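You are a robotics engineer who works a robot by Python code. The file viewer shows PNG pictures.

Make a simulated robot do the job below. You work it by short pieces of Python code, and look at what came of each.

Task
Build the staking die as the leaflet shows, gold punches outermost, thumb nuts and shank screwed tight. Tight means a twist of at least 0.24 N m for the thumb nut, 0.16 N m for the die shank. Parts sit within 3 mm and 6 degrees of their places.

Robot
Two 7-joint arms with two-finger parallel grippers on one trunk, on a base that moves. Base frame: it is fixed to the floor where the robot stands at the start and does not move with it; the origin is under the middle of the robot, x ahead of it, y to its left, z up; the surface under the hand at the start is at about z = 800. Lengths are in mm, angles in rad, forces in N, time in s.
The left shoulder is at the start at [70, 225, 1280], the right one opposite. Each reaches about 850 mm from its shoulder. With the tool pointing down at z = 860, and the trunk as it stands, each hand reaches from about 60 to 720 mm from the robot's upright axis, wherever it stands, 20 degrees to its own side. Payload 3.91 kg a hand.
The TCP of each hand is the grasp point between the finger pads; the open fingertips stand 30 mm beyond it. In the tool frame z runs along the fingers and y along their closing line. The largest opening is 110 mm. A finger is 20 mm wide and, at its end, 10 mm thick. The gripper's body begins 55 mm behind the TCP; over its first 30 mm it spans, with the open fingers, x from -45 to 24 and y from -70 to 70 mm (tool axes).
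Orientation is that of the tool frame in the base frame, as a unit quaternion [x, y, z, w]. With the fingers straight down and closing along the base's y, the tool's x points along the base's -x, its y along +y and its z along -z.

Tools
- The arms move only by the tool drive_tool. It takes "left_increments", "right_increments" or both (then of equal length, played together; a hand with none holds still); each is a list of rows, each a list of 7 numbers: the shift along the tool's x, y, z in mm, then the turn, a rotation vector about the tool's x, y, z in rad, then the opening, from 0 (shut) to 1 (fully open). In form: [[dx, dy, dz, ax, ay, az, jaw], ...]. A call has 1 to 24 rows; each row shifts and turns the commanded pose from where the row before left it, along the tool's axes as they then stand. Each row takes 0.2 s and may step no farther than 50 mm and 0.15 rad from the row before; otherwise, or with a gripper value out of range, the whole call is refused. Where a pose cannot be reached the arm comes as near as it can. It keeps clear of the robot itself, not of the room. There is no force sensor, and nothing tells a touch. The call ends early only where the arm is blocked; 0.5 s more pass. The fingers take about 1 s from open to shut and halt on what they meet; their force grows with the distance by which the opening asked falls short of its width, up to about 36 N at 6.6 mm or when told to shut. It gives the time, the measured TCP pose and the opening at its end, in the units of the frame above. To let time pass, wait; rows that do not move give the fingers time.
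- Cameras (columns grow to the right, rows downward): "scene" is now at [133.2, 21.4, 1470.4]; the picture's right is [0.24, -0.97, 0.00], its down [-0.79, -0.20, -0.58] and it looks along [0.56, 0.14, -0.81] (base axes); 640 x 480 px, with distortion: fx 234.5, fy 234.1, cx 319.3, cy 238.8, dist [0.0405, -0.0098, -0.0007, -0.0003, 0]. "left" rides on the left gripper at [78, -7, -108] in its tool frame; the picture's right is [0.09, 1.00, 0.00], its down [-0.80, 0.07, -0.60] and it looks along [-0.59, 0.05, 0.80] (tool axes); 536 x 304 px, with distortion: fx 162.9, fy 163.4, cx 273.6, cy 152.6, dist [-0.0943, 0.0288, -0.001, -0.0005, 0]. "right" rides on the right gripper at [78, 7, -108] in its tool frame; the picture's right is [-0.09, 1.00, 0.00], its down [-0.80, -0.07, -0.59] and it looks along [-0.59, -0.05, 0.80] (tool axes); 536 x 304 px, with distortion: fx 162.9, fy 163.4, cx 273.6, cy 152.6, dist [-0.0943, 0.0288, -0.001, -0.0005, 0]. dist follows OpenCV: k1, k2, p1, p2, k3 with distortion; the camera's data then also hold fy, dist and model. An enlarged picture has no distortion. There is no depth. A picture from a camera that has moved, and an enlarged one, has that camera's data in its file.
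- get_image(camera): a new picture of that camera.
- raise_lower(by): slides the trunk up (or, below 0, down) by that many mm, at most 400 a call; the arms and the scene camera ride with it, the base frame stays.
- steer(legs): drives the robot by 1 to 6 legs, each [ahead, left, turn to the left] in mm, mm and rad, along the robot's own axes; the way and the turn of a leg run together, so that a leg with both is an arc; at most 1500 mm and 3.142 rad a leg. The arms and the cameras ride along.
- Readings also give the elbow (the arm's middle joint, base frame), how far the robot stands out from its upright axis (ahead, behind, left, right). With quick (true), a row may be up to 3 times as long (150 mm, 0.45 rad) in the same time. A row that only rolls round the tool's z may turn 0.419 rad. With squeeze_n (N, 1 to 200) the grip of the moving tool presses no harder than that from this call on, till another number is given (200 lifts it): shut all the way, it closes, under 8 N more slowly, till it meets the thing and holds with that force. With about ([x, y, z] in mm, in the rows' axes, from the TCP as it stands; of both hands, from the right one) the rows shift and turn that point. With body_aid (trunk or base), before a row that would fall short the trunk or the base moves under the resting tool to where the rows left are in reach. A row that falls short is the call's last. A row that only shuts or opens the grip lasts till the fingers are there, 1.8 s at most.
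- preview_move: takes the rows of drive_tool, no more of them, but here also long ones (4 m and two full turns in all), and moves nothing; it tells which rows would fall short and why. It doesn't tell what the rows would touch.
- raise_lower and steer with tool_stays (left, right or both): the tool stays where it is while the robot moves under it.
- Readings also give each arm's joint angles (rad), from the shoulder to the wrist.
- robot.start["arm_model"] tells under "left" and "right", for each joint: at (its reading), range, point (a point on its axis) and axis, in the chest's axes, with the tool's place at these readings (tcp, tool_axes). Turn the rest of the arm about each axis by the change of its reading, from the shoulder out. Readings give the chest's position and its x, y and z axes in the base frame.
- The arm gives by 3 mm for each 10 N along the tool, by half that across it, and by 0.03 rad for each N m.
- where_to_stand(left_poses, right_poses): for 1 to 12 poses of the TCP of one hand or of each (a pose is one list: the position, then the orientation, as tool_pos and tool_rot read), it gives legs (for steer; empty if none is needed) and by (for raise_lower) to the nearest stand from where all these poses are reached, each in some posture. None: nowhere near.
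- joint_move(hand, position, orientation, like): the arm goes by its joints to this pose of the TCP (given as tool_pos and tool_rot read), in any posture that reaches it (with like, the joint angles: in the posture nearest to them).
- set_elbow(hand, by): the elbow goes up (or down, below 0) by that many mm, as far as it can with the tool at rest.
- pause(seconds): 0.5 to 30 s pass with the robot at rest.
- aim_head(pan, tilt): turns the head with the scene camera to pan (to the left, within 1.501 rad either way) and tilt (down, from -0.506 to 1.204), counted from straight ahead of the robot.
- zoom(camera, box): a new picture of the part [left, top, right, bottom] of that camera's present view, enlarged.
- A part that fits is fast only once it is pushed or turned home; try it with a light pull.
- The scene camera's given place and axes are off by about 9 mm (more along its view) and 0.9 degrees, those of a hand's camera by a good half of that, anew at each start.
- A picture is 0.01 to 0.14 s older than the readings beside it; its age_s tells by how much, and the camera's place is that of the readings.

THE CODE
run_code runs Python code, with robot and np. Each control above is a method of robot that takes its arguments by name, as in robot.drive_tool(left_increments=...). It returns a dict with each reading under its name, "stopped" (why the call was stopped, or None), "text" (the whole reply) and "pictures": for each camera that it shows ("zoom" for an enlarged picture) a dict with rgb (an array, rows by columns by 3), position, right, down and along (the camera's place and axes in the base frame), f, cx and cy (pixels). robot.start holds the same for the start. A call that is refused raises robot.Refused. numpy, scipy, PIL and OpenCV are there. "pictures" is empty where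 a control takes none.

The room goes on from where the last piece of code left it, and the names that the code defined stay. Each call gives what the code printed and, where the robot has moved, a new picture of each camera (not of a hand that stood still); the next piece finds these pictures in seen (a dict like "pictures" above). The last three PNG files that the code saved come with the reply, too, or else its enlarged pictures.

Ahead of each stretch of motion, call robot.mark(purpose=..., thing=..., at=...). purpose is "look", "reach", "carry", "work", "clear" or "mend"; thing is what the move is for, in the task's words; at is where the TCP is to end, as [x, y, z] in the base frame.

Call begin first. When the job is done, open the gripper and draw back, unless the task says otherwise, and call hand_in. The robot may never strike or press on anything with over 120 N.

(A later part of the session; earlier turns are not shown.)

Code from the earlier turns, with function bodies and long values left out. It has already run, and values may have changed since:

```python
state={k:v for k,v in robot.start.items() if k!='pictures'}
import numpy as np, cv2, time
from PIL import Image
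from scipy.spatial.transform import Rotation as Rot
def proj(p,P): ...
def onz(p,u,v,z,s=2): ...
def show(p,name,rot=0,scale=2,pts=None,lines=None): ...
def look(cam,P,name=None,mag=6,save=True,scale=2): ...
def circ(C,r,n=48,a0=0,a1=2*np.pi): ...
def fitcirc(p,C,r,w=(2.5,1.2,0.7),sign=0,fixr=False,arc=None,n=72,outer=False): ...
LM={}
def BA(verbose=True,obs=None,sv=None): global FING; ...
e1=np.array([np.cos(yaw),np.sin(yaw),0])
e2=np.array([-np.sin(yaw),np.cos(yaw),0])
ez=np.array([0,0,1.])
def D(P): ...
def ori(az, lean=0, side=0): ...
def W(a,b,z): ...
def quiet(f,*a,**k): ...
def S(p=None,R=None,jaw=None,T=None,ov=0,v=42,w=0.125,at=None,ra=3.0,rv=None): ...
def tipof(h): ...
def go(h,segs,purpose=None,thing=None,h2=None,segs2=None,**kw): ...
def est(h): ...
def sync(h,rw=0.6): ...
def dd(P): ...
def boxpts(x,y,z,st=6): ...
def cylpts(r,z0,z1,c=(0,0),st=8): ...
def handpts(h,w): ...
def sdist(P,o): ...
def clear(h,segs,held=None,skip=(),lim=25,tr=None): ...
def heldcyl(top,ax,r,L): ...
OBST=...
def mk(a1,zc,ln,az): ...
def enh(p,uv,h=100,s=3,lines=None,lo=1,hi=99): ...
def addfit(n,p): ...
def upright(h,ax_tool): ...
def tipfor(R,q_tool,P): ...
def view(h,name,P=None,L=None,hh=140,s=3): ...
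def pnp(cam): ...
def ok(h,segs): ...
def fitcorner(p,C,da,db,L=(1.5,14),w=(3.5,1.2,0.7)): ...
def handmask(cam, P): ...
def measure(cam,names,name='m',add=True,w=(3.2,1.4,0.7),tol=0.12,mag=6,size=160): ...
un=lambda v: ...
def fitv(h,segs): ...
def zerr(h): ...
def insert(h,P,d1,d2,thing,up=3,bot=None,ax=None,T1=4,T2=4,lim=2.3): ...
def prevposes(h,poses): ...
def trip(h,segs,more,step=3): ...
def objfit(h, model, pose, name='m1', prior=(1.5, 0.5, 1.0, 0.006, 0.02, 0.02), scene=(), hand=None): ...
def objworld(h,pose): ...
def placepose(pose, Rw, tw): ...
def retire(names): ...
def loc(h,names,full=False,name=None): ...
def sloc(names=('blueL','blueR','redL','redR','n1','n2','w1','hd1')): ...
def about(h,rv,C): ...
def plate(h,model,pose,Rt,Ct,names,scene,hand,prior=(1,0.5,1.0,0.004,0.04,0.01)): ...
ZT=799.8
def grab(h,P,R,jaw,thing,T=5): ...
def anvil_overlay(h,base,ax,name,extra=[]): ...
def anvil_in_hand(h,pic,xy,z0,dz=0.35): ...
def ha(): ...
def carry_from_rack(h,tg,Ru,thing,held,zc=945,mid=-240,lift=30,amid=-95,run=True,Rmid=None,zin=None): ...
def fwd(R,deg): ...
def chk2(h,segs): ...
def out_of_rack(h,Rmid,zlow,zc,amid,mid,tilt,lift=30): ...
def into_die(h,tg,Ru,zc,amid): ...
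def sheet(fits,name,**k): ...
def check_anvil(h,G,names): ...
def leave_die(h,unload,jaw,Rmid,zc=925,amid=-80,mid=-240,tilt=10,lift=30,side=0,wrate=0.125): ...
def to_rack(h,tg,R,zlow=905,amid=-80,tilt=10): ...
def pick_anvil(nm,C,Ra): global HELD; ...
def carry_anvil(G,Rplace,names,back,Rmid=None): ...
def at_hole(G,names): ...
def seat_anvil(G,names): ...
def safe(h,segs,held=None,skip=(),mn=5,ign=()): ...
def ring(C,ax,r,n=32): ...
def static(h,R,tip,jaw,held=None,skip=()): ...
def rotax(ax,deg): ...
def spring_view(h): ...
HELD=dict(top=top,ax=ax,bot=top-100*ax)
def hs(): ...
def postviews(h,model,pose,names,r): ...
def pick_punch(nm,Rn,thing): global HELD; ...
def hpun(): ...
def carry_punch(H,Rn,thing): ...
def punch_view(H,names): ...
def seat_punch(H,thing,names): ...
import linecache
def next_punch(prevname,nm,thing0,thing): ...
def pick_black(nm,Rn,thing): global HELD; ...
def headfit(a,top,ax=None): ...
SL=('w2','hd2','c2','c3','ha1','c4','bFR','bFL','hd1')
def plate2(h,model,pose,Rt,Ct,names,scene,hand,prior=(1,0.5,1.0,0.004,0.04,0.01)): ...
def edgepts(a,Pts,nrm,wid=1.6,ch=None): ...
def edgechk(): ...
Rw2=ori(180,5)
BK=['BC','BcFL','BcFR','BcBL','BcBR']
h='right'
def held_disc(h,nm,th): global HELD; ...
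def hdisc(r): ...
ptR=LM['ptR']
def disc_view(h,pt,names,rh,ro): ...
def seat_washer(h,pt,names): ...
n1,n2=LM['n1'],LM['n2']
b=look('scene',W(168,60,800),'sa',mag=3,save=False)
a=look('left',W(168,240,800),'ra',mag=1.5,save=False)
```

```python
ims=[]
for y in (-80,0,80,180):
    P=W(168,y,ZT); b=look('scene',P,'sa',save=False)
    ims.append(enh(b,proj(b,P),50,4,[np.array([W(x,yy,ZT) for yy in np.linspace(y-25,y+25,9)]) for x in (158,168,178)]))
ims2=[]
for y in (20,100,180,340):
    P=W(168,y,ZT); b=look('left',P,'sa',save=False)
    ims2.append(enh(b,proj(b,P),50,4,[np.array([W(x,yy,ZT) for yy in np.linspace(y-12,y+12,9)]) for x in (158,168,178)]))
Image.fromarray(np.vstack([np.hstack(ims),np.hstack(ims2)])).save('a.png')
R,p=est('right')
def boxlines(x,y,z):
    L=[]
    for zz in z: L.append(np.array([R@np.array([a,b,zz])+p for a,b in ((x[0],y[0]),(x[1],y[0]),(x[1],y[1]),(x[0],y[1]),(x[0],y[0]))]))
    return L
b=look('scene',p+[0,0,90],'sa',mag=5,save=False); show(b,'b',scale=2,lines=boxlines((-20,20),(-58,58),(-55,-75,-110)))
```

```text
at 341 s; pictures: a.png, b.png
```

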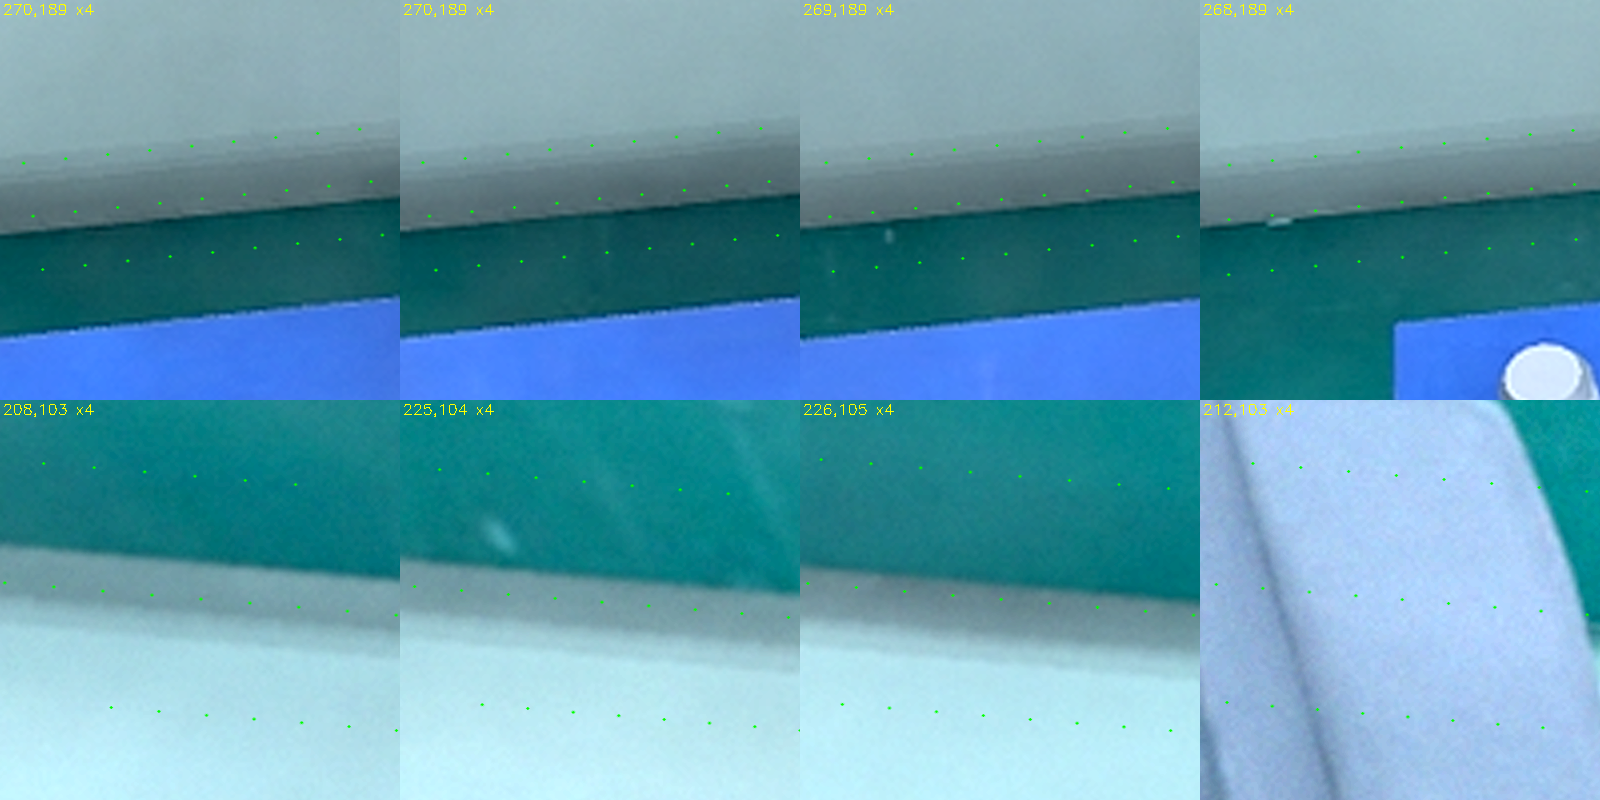

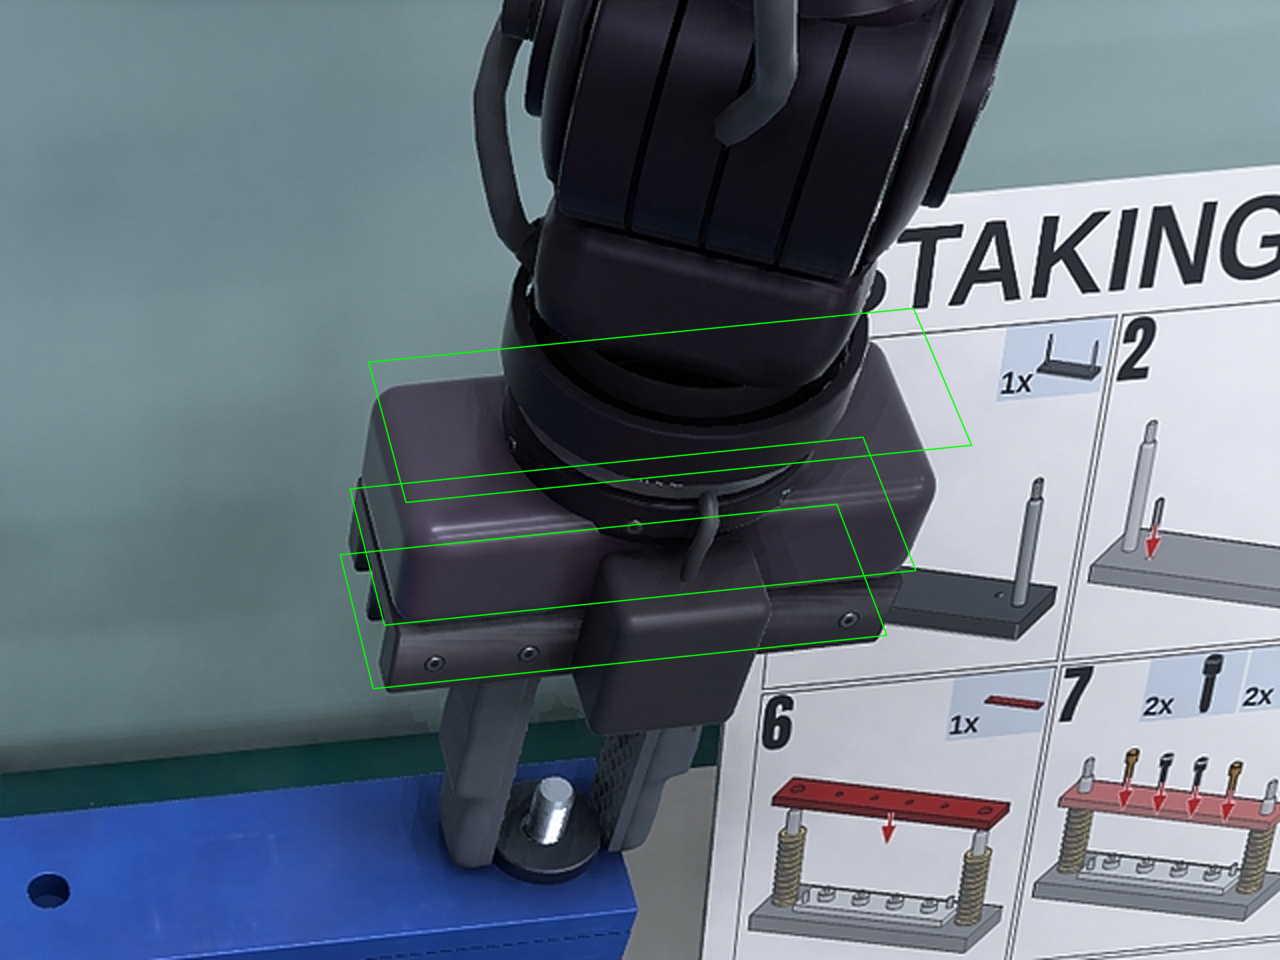

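```python
OBST['wall']=('f',lambda P:165-P[:,0])
OBST['easel']=('b',(60,-397,800),(110,211,3))
_hp=handpts
def handpts(h,w):
    o=_hp(h,w); o['body']=np.vstack([boxpts((-45,24),(-58,58),(-108,-55)),cylpts(46,-95,-140),cylpts(56,-140,-240)]); return o
h='right'; Rq2=fwd(ori(90,0),3); t0=tipof(h); dn=D(n2); z1=995
s=[S(p=t0+[0,0,0.6],T=1),S(jaw=44,T=1),S(p=np.r_[t0[:2],z1],T=4,ra=2),S(p=W(88,dn[1],z1),at=5,T=13),S(R=Rq2,at=4,T=9,ra=1.5),S(jaw=48,at=8,T=2),S(p=W(88,dn[1],893),at=15,T=8),S(p=W(dn[0]-1,dn[1],893),at=17,T=7)]
print(chk2(h,s),fitv(h,s)); clear(h,s,lim=30); print(static(h,Rq2,np.r_[n2[:2],ZT+4],46,skip=('table',)))
```

```text
(np.float64(0.27), 0, np.float64(0.05), array([ 1.7 ,  0.3 , -2.15,  1.18, -1.08,  0.27, -2.21])) (24, np.float64(20.5), np.float64(0.209))
clearance [(-2.3, 'finger', 'wR', 2), (0.5, 'finger', 'postR', 2), (1.8, 'finger', 'blue', 1), (12.4, 'body', 'wall', 24), (21.2, 'body', 'leaf', 12), (22.6, 'body', 'blue', 23), (23.7, 'finger', 'red', 1), (25.8, 'finger', 'leaf', 2), (26.0, 'body', 'wR', 23), (26.9, 'finger', 'wall', 24), (29.8, 'cam', 'leaf', 3)]
([(10.9, 'body', 'blue'), (11.2, 'body', 'red'), (11.4, 'body', 'wall')], np.float64(0.0), np.float64(0.44), array([ 1.46,  0.24, -2.07,  0.96, -1.03,  0.16, -2.34]))
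at 341 s; pictures: none, as the robot has not moved
```

```python
s=[S(p=t0+[0,0,0.6],T=1),S(jaw=44,T=1),S(p=np.r_[t0[:2],z1],T=4,ra=2),S(p=W(86,dn[1],z1),at=5,T=12),S(R=Rq2,at=3,T=13,ra=1.2),S(jaw=48,at=8,T=2),S(p=W(86,dn[1],893),at=15,T=8),S(p=W(dn[0]-1,dn[1],893),at=17,T=7)]
print(chk2(h,s))
go(h,safe(h,s,mn=9),'reach','thumb nut')
R,p=loc(h,['n2','n1','bBR','bBL','GcBR','BcBR'],name='m0')
a=look(h,n2,'ra',save=False); Image.fromarray(enh(a,proj(a,n2),80,5,[circ(n2,17,24),circ(np.r_[n2[:2],ZT],17.5,24),circ(n2,6.2,16)])).save('f.png')
b=look('scene',W(0,-100,965),'sa',mag=6,save=False); show(b,'a',scale=1.6)
```

```text
(np.float64(0.27), 0, np.float64(0.05), array([ 1.7 ,  0.3 , -2.15,  1.18, -1.07,  0.27, -2.21]))
(24, np.float64(20.6), np.float64(0.133)) [(-2.3, 'finger', 'wR', 2), (0.5, 'finger', 'postR', 2), (1.8, 'finger', 'blue', 1), (12.4, 'body', 'wall', 24), (20.7, 'body', 'leaf', 13)]
#107 t=346.4 right tip [ 99.1 -97.9 892.9] err [ 0.2  0.1 -0.1] rot [-0.  6. -3.] w 48.7 q [ 1.74  0.3  -2.19  1.22 -1.04  0.3  -2.17]
pnp right [-0.37  0.38  0.14] [ 0.96 -1.25  1.03] cost 4.1 3
loc ['n2', 'n1', 'GcBR'] bad [] tip [ 99.14 -98.21 892.04] vs cmd [ 0.06 -0.18 -0.96] rot [ 0.5  5.6 -6.9]
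at 346 s; pictures: scene, right, m0.png, f.png, a.png
```

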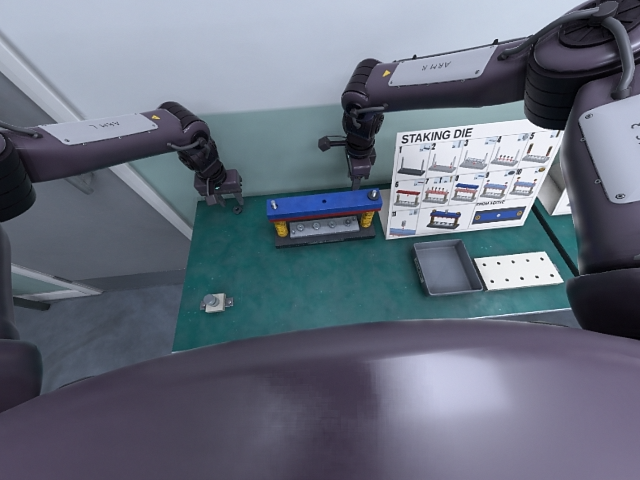

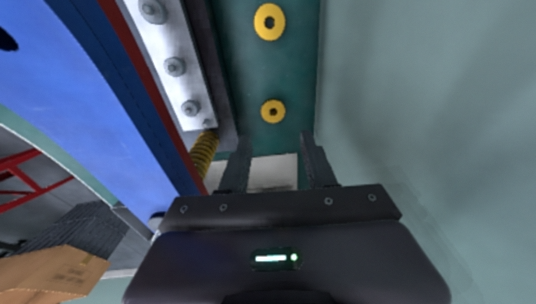

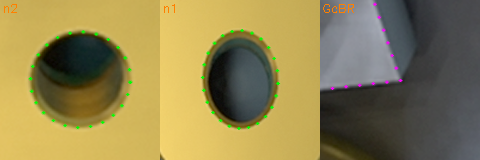

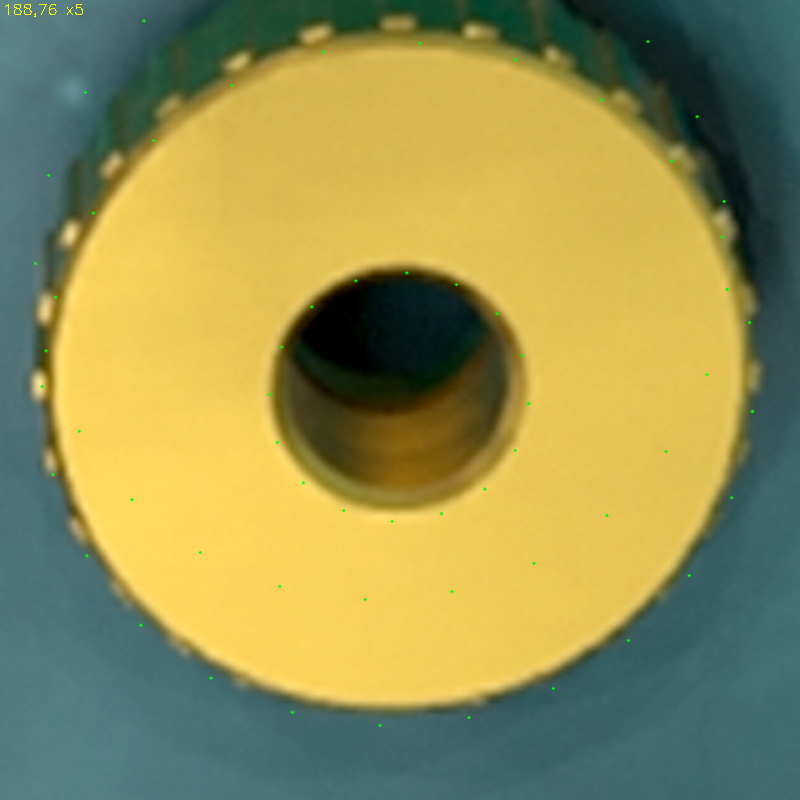

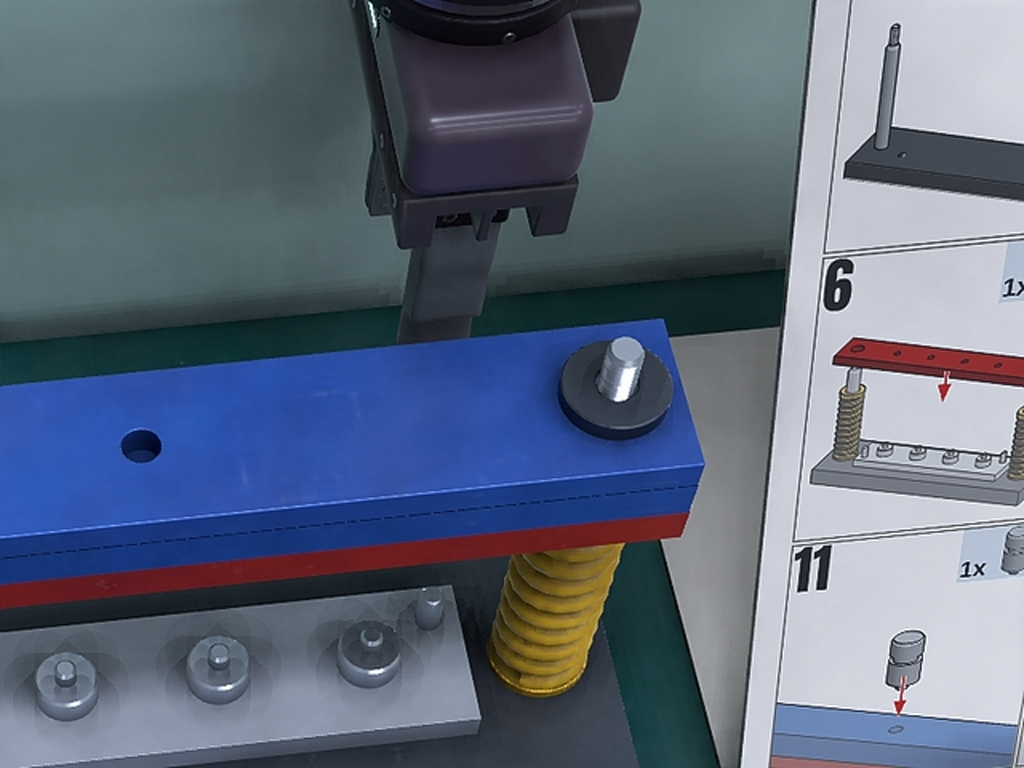

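```python
h='left'; quiet(BA); w2=LM['w2']; n1,n2=LM['n1'],LM['n2']; print(D(w2),D(n1),D(n2))
R,p=loc(h,['w2','bBL','n1'])
a=look(h,w2,'ra',save=False); f=fitcirc(a,w2,6.2,w=(1.5,0.8,0.5),outer=True); print(D(f['C'])-D(w2),f['r'],f['med'])
sync(h,1.0)
s=[S(p=np.r_[w2[:2],ZT+9],R=Rw2,T=5,jaw=40,ra=2),S(p=np.r_[w2[:2],ZT+1.3],T=3,ov=1,ra=1),S(jaw=0,T=1)]
go(h,safe(h,s,skip=('table',),mn=8),'reach','washer')
R,p=loc(h,['w2'],name='m0'); print(state['left_gripper_width'])
a=look(h,w2,'ra',save=False); f=fitcirc(a,w2,6.2,w=(1.5,0.8,0.5),outer=True); print(D(f['C'])-D(w2),f['r'],f['med'])
Image.fromarray(enh(a,proj(a,w2),150,3,[circ(w2,14.4,24),circ(np.r_[w2[:2],ZT],15,24),circ(w2,6.2,16)])).save('f.png')
```

```text
[111.82 277.05 805.67] [106.06   5.19 815.97] [ 99.99 -98.01 815.95]
pnp left [-0.62  0.85  0.21] [-1.73  0.74  2.79] cost 1.5 3
loc ['bBL', 'n1', 'w2'] bad [] tip [107.86 276.26 845.36] vs cmd [-0.47 -0.79  0.36] rot [-6.6 -4.9 -1.2]
[ 0.03 -0.02  0.  ] 6.2577200862420845 0.032775356061899075
(8, np.float64(12.3), np.float64(0.003)) [(12.4, 'body', 'wall', 8)]
#108 t=348.7 left tip [112.3 277.7 800.8] err [ 0.6  0.5 -0.3] rot [5. 3. 3.] w 28.6 q [ 1.49  0.43 -2.13  1.03 -0.94  0.16  2.28]
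pnp left [-0.28 -0.18 -0.22] [-0.41  0.8  -0.14] cost 0.2 1
loc ['w2'] bad [] tip [112.99 277.04 799.67] vs cmd [ 1.17 -0.01 -1.43] rot [3.4 3.6 3.2]
28.6
[-0.01  0.01  0.  ] 6.186900195165945 0.026704089534534958
at 349 s; pictures: scene, left, m0.png, f.png
```

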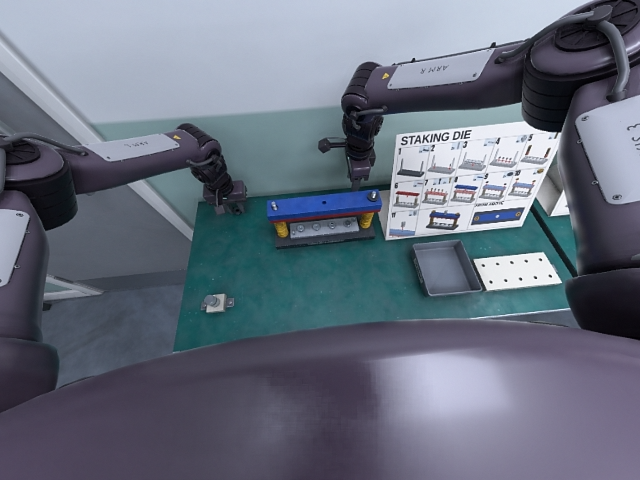

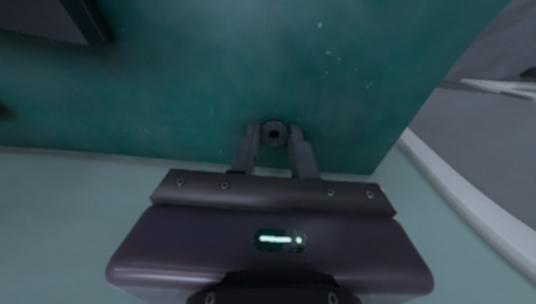

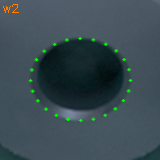

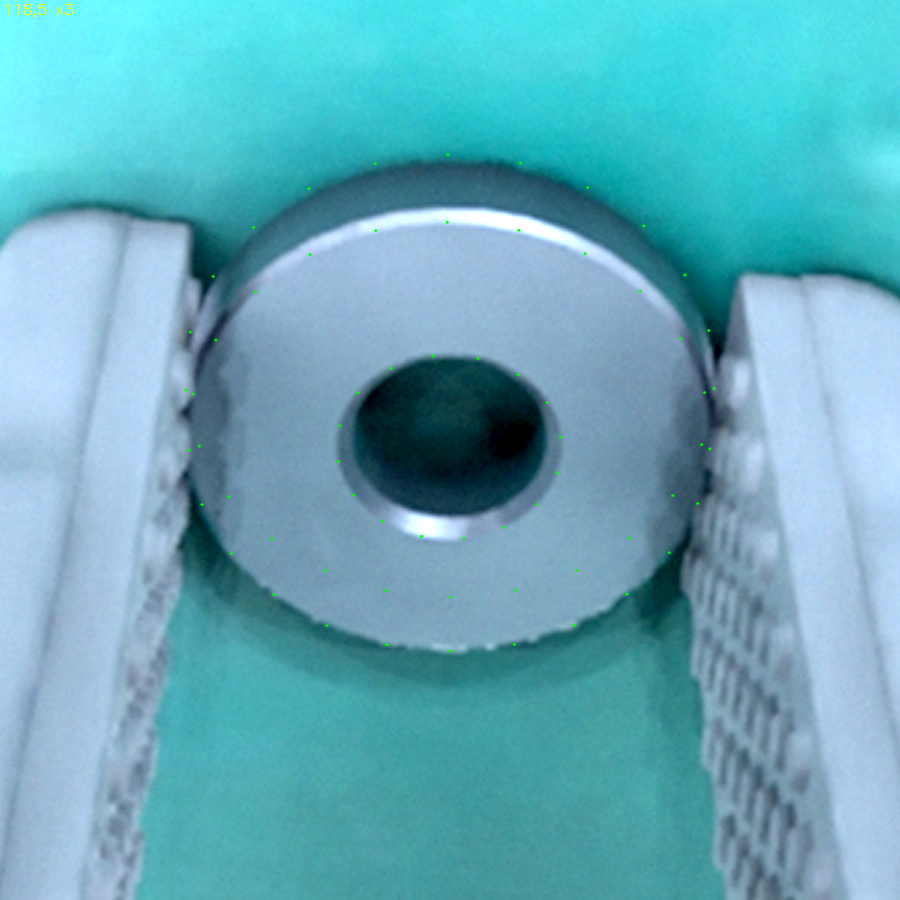

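```python
held_disc(h,'w2',5.8); SL=tuple(n for n in SL if n!='w2')
ptL=LM['ptL']; Ru=Rot.from_rotvec(np.cross(Rw2@HELD['ax'],ez)).as_matrix()@Rw2
tg=tipfor(Ru,HELD['bot'],ptL+[0,0,6]); t0=tipof(h); d0=D(t0); dg=D(tg); zc=tg[2]+10
OBST['rhand']=('b',(95,-70,1060),(62,80,170))
s=[S(p=np.r_[t0[:2],zc],T=13,ra=3),S(p=W(60,215,zc),at=2,T=10),S(R=Ru,at=4,T=6),S(p=np.r_[tg[:2],zc],at=10,T=8),S(p=tg,at=15,T=4)]
print(chk2(h,s)); go(h,safe(h,s,hdisc(15),skip=('table',),mn=5),'carry','washer')
disc_view(h,ptL,BK+['n1','n2','bFL','bBL'],6.2,14.5)
```

```text
top in tool [ 0.66  0.04 23.92] [-0.08  0.   -1.  ]
(np.float64(0.14), 17, np.float64(0.07), array([ 1.9 ,  0.42, -1.99,  1.73, -1.22,  0.17,  2.86]))
(19, np.float64(22.5), np.float64(0.001)) [(10.8, 'finger', 'postL', 19), (10.9, 'body', 'wall', 2), (11.5, 'held', 'postL', 19)]
#109 t=352.7 left tip [ -0.1 126.8 982.8] err [-0.2 -1.4  0.6] rot [7. 0. 3.] w 28.6 q [ 1.89  0.42 -1.95  1.74 -1.26  0.15  2.87]
pnp left [-0.4   0.68 -0.61] [-0.2  -2.79  5.29] cost 7.1 4
loc ['BC', 'BcFL', 'BcBR', 'bFL'] bad ['n1', 'n2', 'bBL'] tip [ -0.57 127.97 983.11] vs cmd [-0.6   0.01  0.89] rot [ 6.  -3.8  6.3]
slip [-0.11  0.01  0.  ] 6.19 0.023
bottom vs stud [-0.6   0.01  6.88] [ -4.62  -5.4  999.97]
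at 353 s; pictures: scene, left, m0.png, f.png
```

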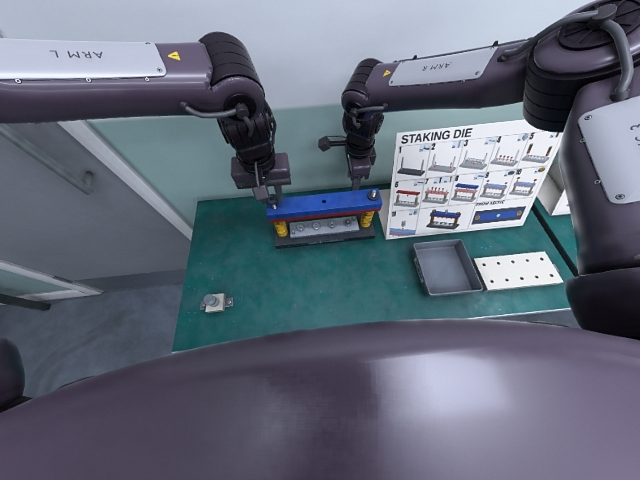

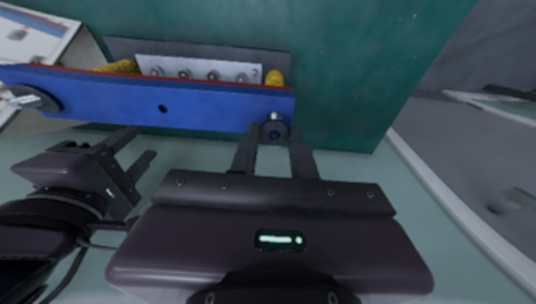

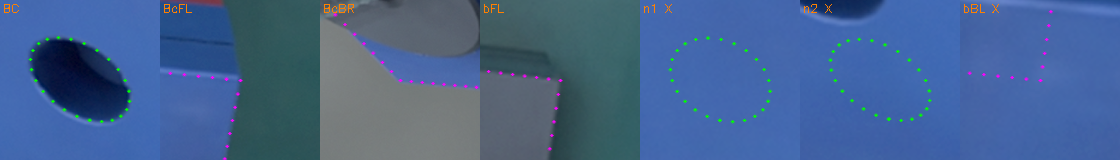

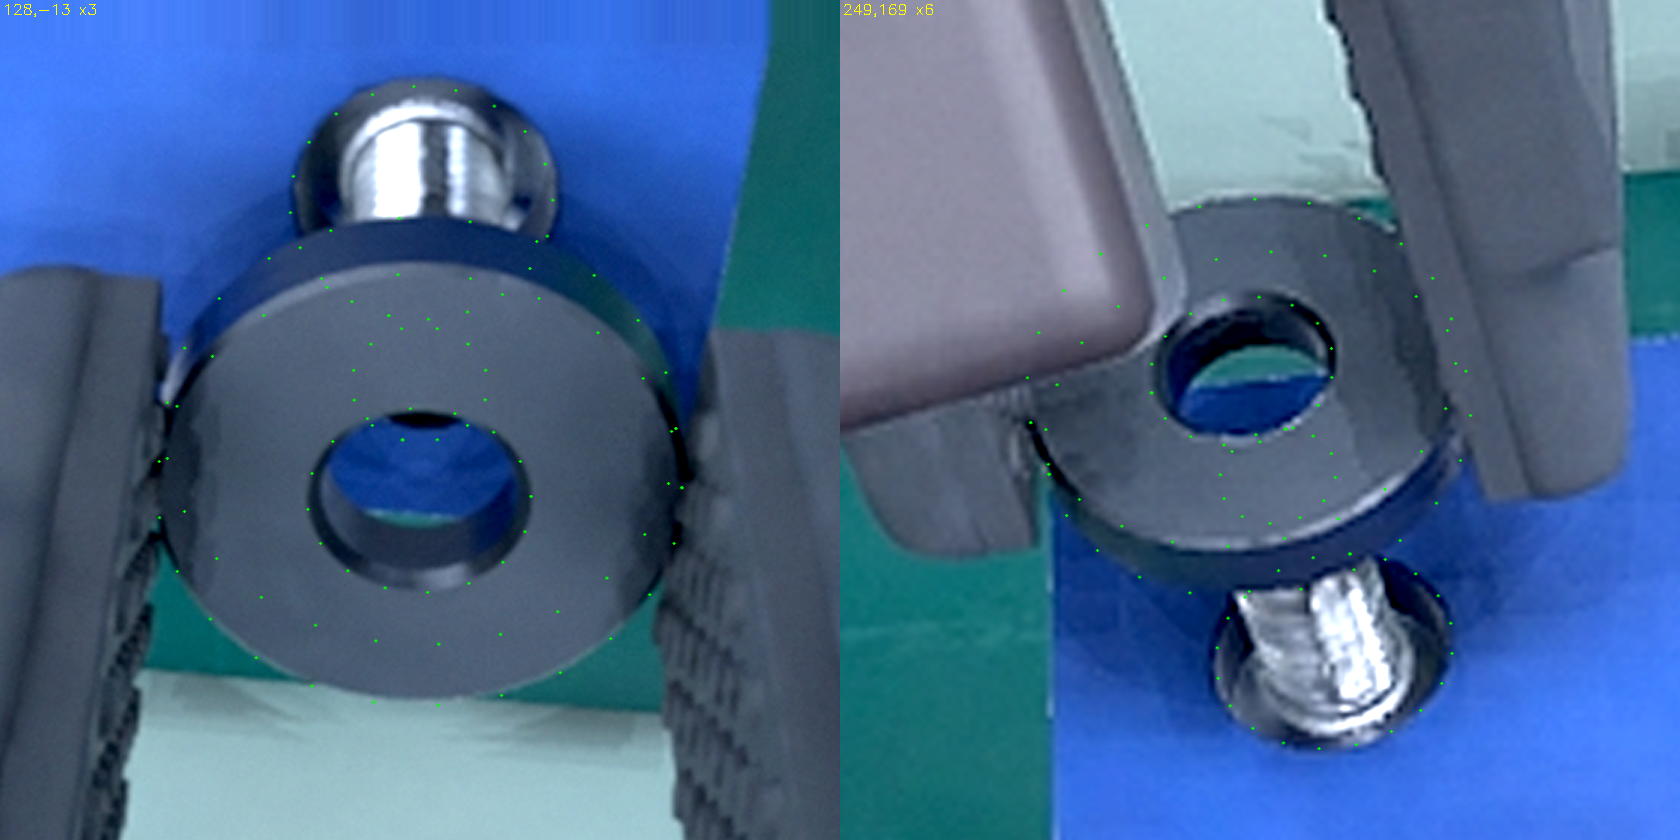

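```python
def seat_washer(h,pt,names,d2=21.2):
    okk=insert(h,pt,6,d2,'washer',up=2,T1=4,T2=4,lim=1.9)
    R,p=loc(h,names); top=R@HELD['top']+p; ax=R@HELD['ax']
    a=look(h,top,'ra',save=False); print('bottom',D(R@HELD['bot']+p),'stud',D(pt))
    C=np.r_[pt[:2],961.6]; b=look('scene',C,'sa',save=False); L=[circ(C,14.5,24),circ(C-[0,0,5.8],15,24),circ(pt,4,12)]
    Image.fromarray(np.hstack([enh(a,proj(a,top),140,2,L),enh(b,proj(b,C),70,4,L)])).save('f.png')
    return okk
seat_washer(h,ptL,['BC','BcFL','BcBR','BcFR','bFL','bFR'],d2=20.7)
b=look('scene',W(-205,290,840),'sa',save=False); Image.fromarray(enh(b,proj(b,W(-205,290,835)),120,4)).save('a.png')
```

```text
#110 t=354.4 left tip [ -1.4 127.9 970.7] err [-1.5  0.1  0.5] rot [-3. -0. -4.] w 28.6 q [ 1.86  0.43 -1.96  1.73 -1.24  0.13  2.87]
zerr 0.17
#111 t=355.5 left tip [ -1.1 127.7 957.6] err [-1.1 -0.2  2.1] rot [-1. -0. -4.] w 28.6 q [ 1.83  0.42 -1.97  1.72 -1.22  0.11  2.86]
zerr 2.27
pnp left [-0.07  1.18 -0.86] [-2.94  1.99  3.35] cost 13.5 5
loc ['BC', 'BcFL', 'BcBR', 'bFL', 'bFR'] bad [] tip [ -0.62 128.17 956.9 ] vs cmd [-0.65  0.2   1.37] rot [-2.4  1.9 -1.3]
bottom [ -1.79 128.16 957.1 ] stud [ -1.14 127.96 976.43]
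at 355 s; pictures: scene, left, f.png, a.png
```

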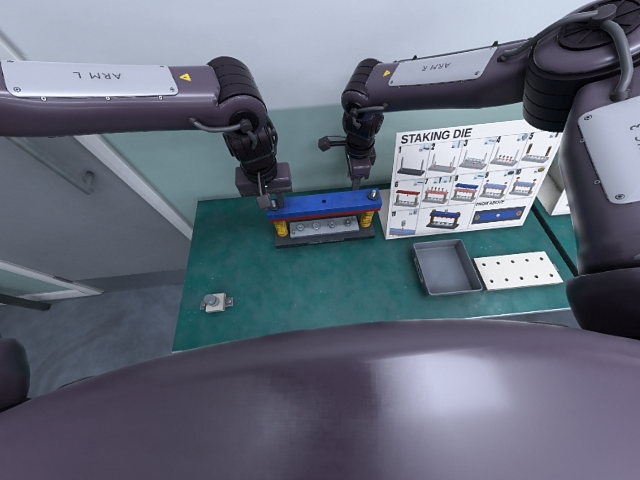

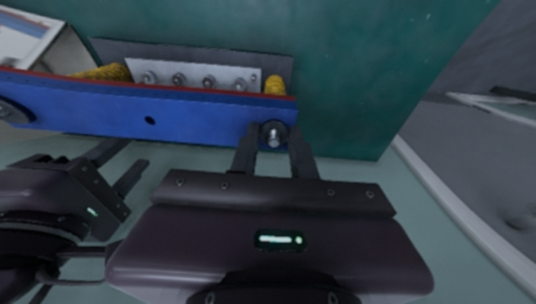

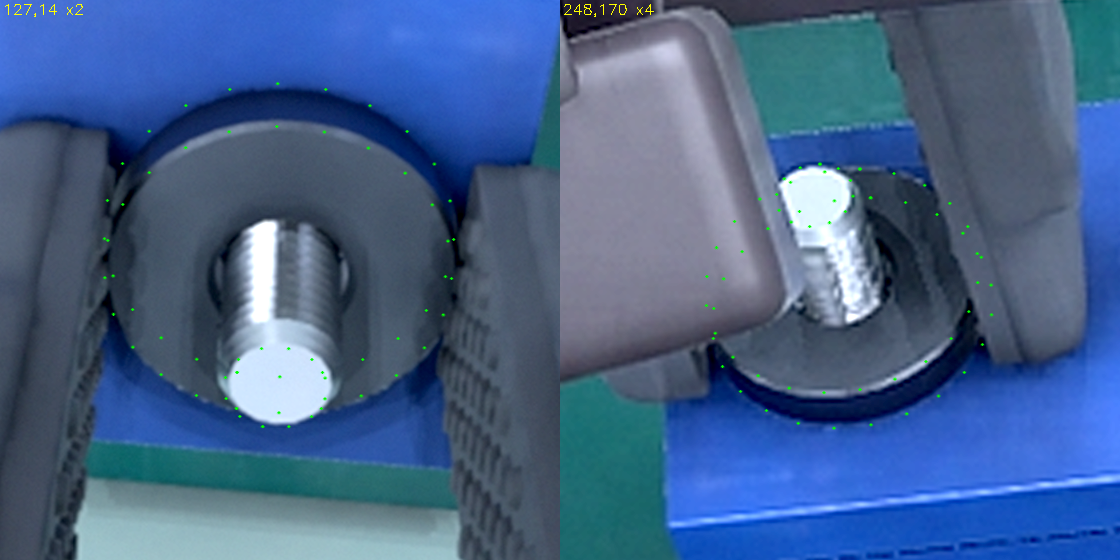

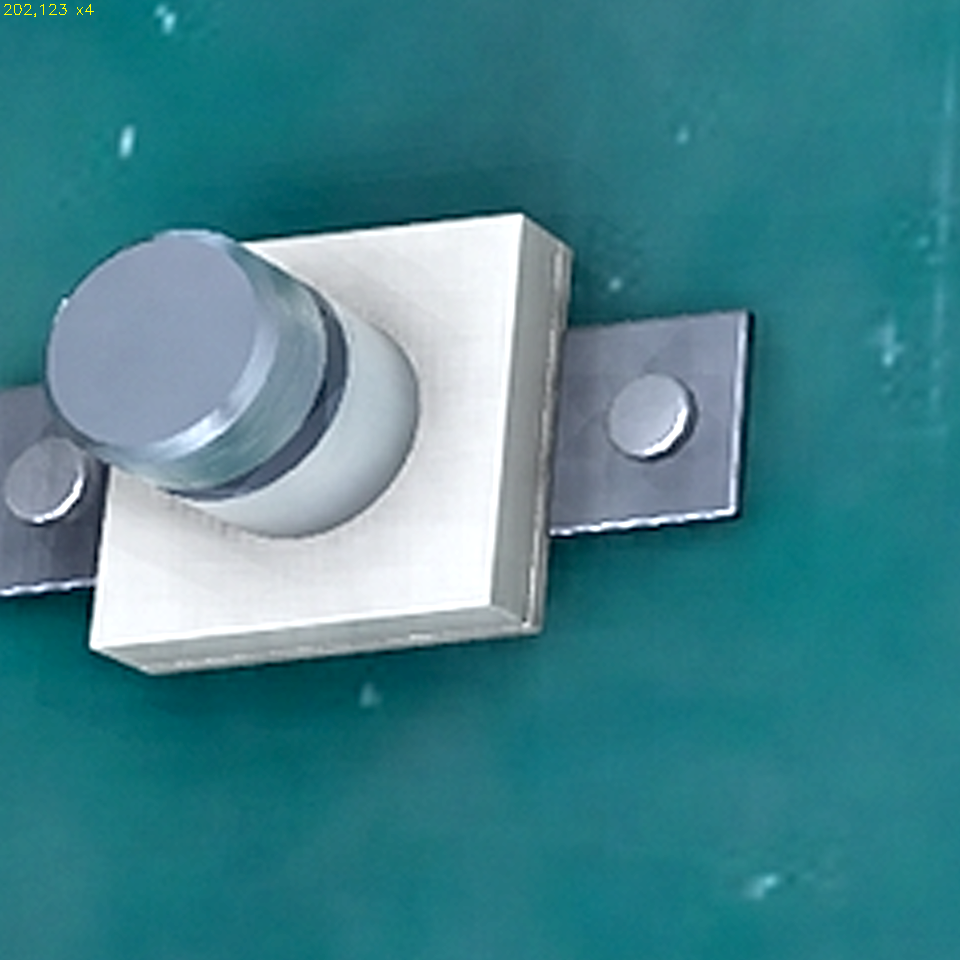

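```python
def px(u,v): return (202+u/4,123+v/4)
zr=LM['c2'][2]
cs=[onz(b,*px(u,v),zr,s=1) for u,v in ((523,213),(491,603),(89,649))]
for c in cs: print(D(c))
hc=(cs[0]+cs[2])/2; print('holder centre',D(hc),np.linalg.norm(cs[0]-cs[1]),np.linalg.norm(cs[2]-cs[1]))
for z in (860,864,868,872): print(z,D(onz(b,*px(152,339),z,s=1)))
cb=onz(b,*px(307,421),zr,s=1); print(D(cb))
```

```text
[-170.78  294.35  817.72]
[-214.28  294.59  817.72]
[-214.17  338.4   817.72]
holder centre [-192.47  316.38  817.72] 43.499291372658185 43.8156289131316
860 [-192.87  315.51  860.  ]
864 [-194.05  313.66  864.  ]
868 [-195.23  311.81  868.  ]
872 [-196.41  309.96  872.  ]
[-191.73  316.74  817.72]
at 355 s; pictures: none, as the robot has not moved
```

```python
OBST['wL']=('c',D(ptL)[:2],15,955.8,961.6)
LM['sh']=np.r_[hc[:2],858.2]; OBST['shank']=('c',D(hc)[:2],12.5,817,858.5); OBST['holder']=('b',np.r_[D(hc)[:2],808.8],(22,22,9))
h='left'; Rs=ori(135,0); t0=tipof(h); z1=992; sh=LM['sh']
s=[S(p=t0+[0,0,1.4],T=1),S(jaw=44,T=1),S(p=np.r_[t0[:2],z1],T=4,ra=2),S(p=np.r_[sh[:2],z1],at=5,T=14),S(R=Rs,at=4,T=13,ra=1.2),S(jaw=42,at=8,T=2),S(p=np.r_[sh[:2],882],at=10,T=12)]
print(chk2(h,s)); trip(h,s,[(Rs,sh-[0,0,25]),(Rs,sh+[0,0,30]),(ori(150,0),W(-120,200,960)),(ori(160,0),W(-60,60,1000)),(ori(170,0),W(0,0,1000)),(ori(170,0),W(0,0,970))])
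go(h,safe(h,s,mn=9),'reach','die shank')
R,p=loc(h,['bFL','bFR','GcFL','BcFL'],name='m0'); quiet(sloc,SL+('BC','BcBL','BcBR'))
a=look(h,sh-[0,0,20],'ra',save=False); Image.fromarray(enh(a,proj(a,sh-[0,0,18]),140,3,[circ(sh,10.5,24),circ(sh-[0,0,1.5],12,24),circ(hc,12,24)])).save('f.png')
b=look('scene',W(0,0,955),'sa',mag=4.5,save=False); show(b,'a',scale=2)
```

```text
(np.float64(0.15), 3, np.float64(0.1), array([ 1.68,  1.29, -2.09,  2.32, -1.23, -0.26,  1.76]))
14 every row is in reach
(22, np.float64(27.2), np.float64(0.067)) [(-2.0, 'finger', 'wL', 2), (-0.9, 'finger', 'blue', 1), (0.5, 'finger', 'postL', 2), (21.0, 'finger', 'red', 1)]
#112 t=361.3 left tip [-192.9  316.6  880.8] err [-0.3  0.2 -1.2] rot [-0.  6. -7.] w 41.7 q [ 1.74  1.27 -2.18  2.32 -1.2  -0.26  1.76]
loc [] bad [] tip [-191.09  315.65  880.59] vs cmd [ 1.38 -0.72 -1.41] rot [-2.3  4.9 -6.5]
at 361 s; pictures: scene, left, f.png, a.png
```

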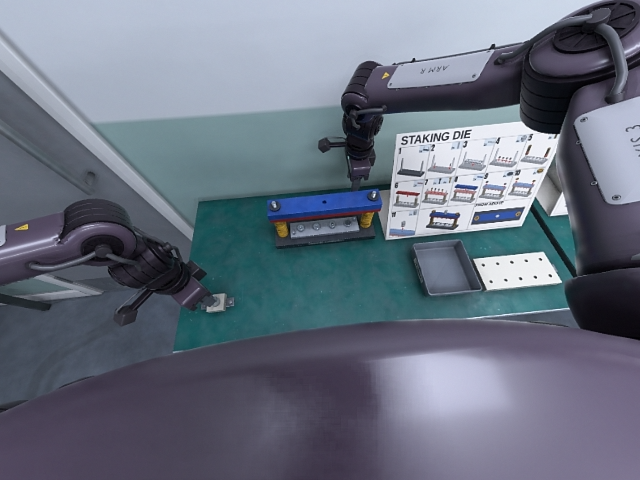

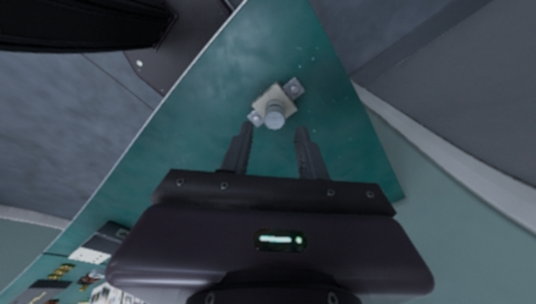

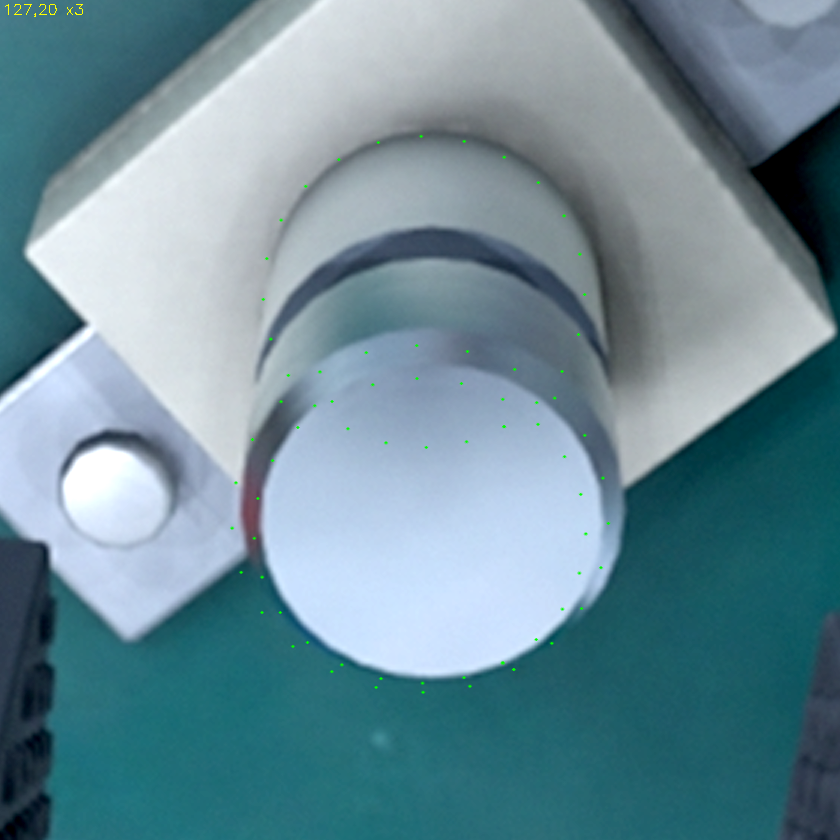

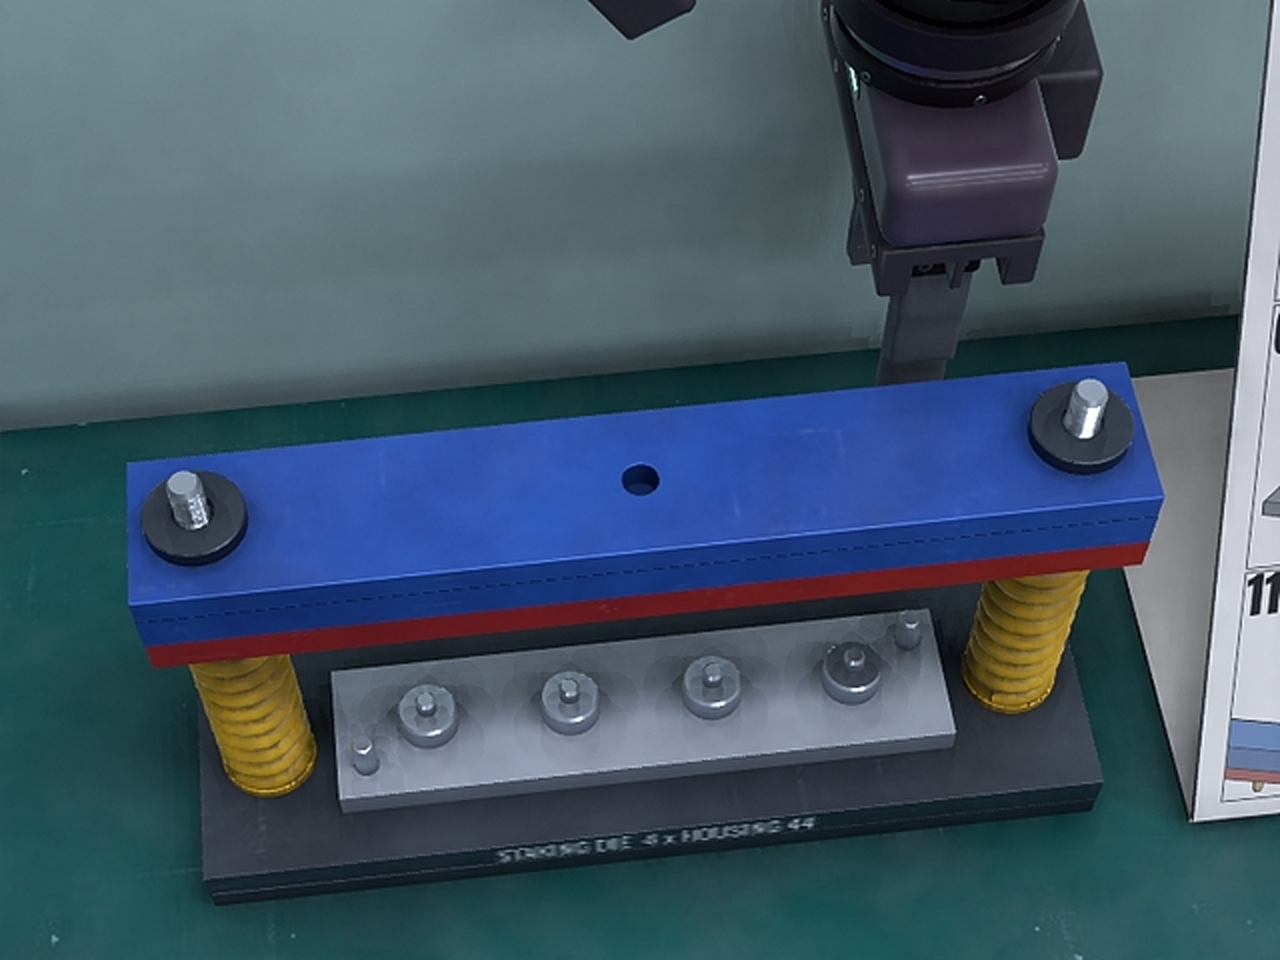

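```python
h='right'; OBST.pop('rhand')
R,p=loc(h,['n2','n1','GcBR']); sync(h,1.0)
def nut_grab(h,nm,Rq):
    P=LM[nm]; tg=np.r_[P[:2],ZT+3.5]-Rq[:,2]*[1,1,0]*(-4.5)
    s=[S(p=tg+[0,0,10],R=Rq,T=8,jaw=45,ra=2.5),S(p=tg,T=3,ov=1,ra=1),S(jaw=0,T=1)]
    go(h,safe(h,s,skip=('table',),mn=8),'reach','thumb nut')
    print(state[h+'_gripper_width'])
    R,p=est(h); a=look(h,P,'ra',save=False); f=fitcirc(a,P,6.2,w=(1.5,0.8,0.5),outer=True); print(D(f['C'])-D(P),f['r'],f['med'],'in tool',R.T@(f['C']-p))
    Image.fromarray(enh(a,proj(a,P),150,3,[circ(f['C'],16.5,24),circ(np.r_[P[:2],ZT],17,24),circ(f['C'],6.2,16)])).save('f.png')
    return f
f=nut_grab(h,'n2',Rq2)
```

```text
pnp right [-0.39 -0.25 -0.26] [-0.14 -0.51  1.18] cost 3.2 3
loc ['n2', 'n1', 'GcBR'] bad [] tip [ 99.   -97.78 892.5 ] vs cmd [-0.08  0.25 -0.5 ] rot [-0.   3.2 -6.9]
(11, np.float64(14.4), np.float64(0.001)) [(11.0, 'body', 'blue', 7), (11.3, 'body', 'wall', 7), (11.4, 'body', 'red', 11), (15.0, 'finger', 'base', 11), (21.1, 'body', 'sprR', 10), (21.1, 'body', 'wR', 6)]
#113 t=364.9 right tip [101.  -99.1 803.8] err [ 0.8 -1.   0.5] rot [-4.  1.  1.] w 32.9 q [ 1.52  0.23 -2.19  1.02 -0.96  0.23 -2.25]
32.9
[ 0.19 -1.93  0.  ] 5.798156897234579 0.07810455575080111 in tool [-0.2  -0.56 17.45]
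at 365 s; pictures: scene, right, f.png
```

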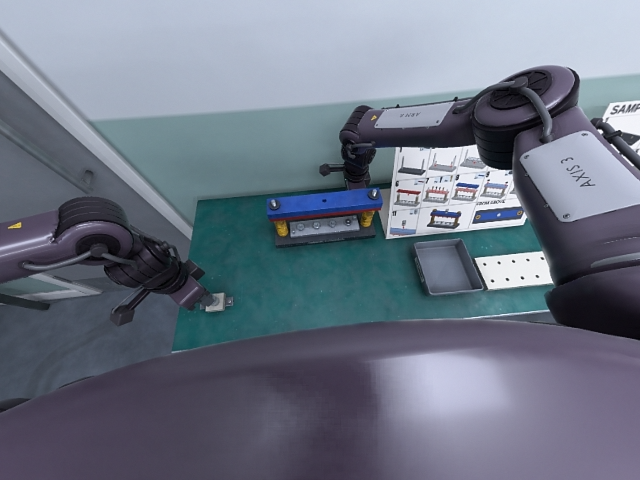

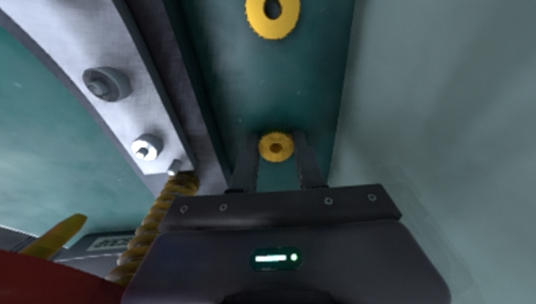

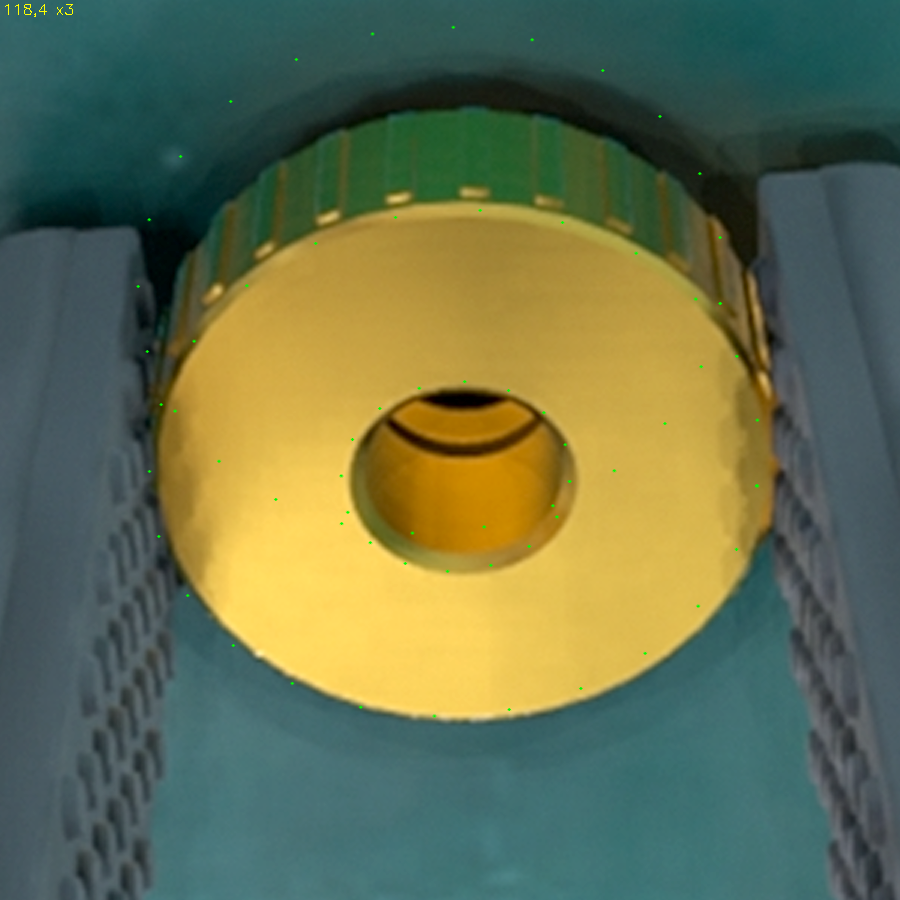

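```python
R,p=loc(h,['n1','GcBR','bBR'],name='m0')
a=look(h,n2,'ra',save=False)
C0=n2+e2*(-1.5)+e1*0.6
for z in (816.0,816.6):
    C=np.r_[C0[:2],z]
    f1=fitcirc(a,C,6.2,w=(1.0,0.6,0.4),outer=True); f2=fitcirc(a,f1['C']-[0,0,0.7],17.0,w=(1.0,0.6,0.4))
    print(z,D(f1['C'])-D(n2),f1['r'],f1['med'],R.T@(f1['C']-p),'|',D(f2['C'])-D(n2),f2['r'],f2['med'])
sheet([f1,f2],'m1')
```

```text
pnp right [-0.35  0.33 -0.11] [ 0.68  0.45 -0.77] cost 0.3 1
loc ['GcBR'] bad [] tip [100.96 -99.3  803.27] vs cmd [ 0.74 -1.29 -0.03] rot [-2.7  1.9  1.4]
816.0 [ 0.22 -1.71  0.05] 6.1344763838412995 0.08670571271523819 [-0.46 -0.12 17.25] | [ 0.79 -1.63 -0.65] 16.94569617156056 0.13588392593595167
816.6 [ 0.2  -1.29  0.65] 6.108995973693322 0.08469460050620903 [-0.04 -0.1  16.65] | [ 0.78 -1.21 -0.05] 16.869038037053546 0.13191083537545722
at 365 s; pictures: m0.png, m1.png
```

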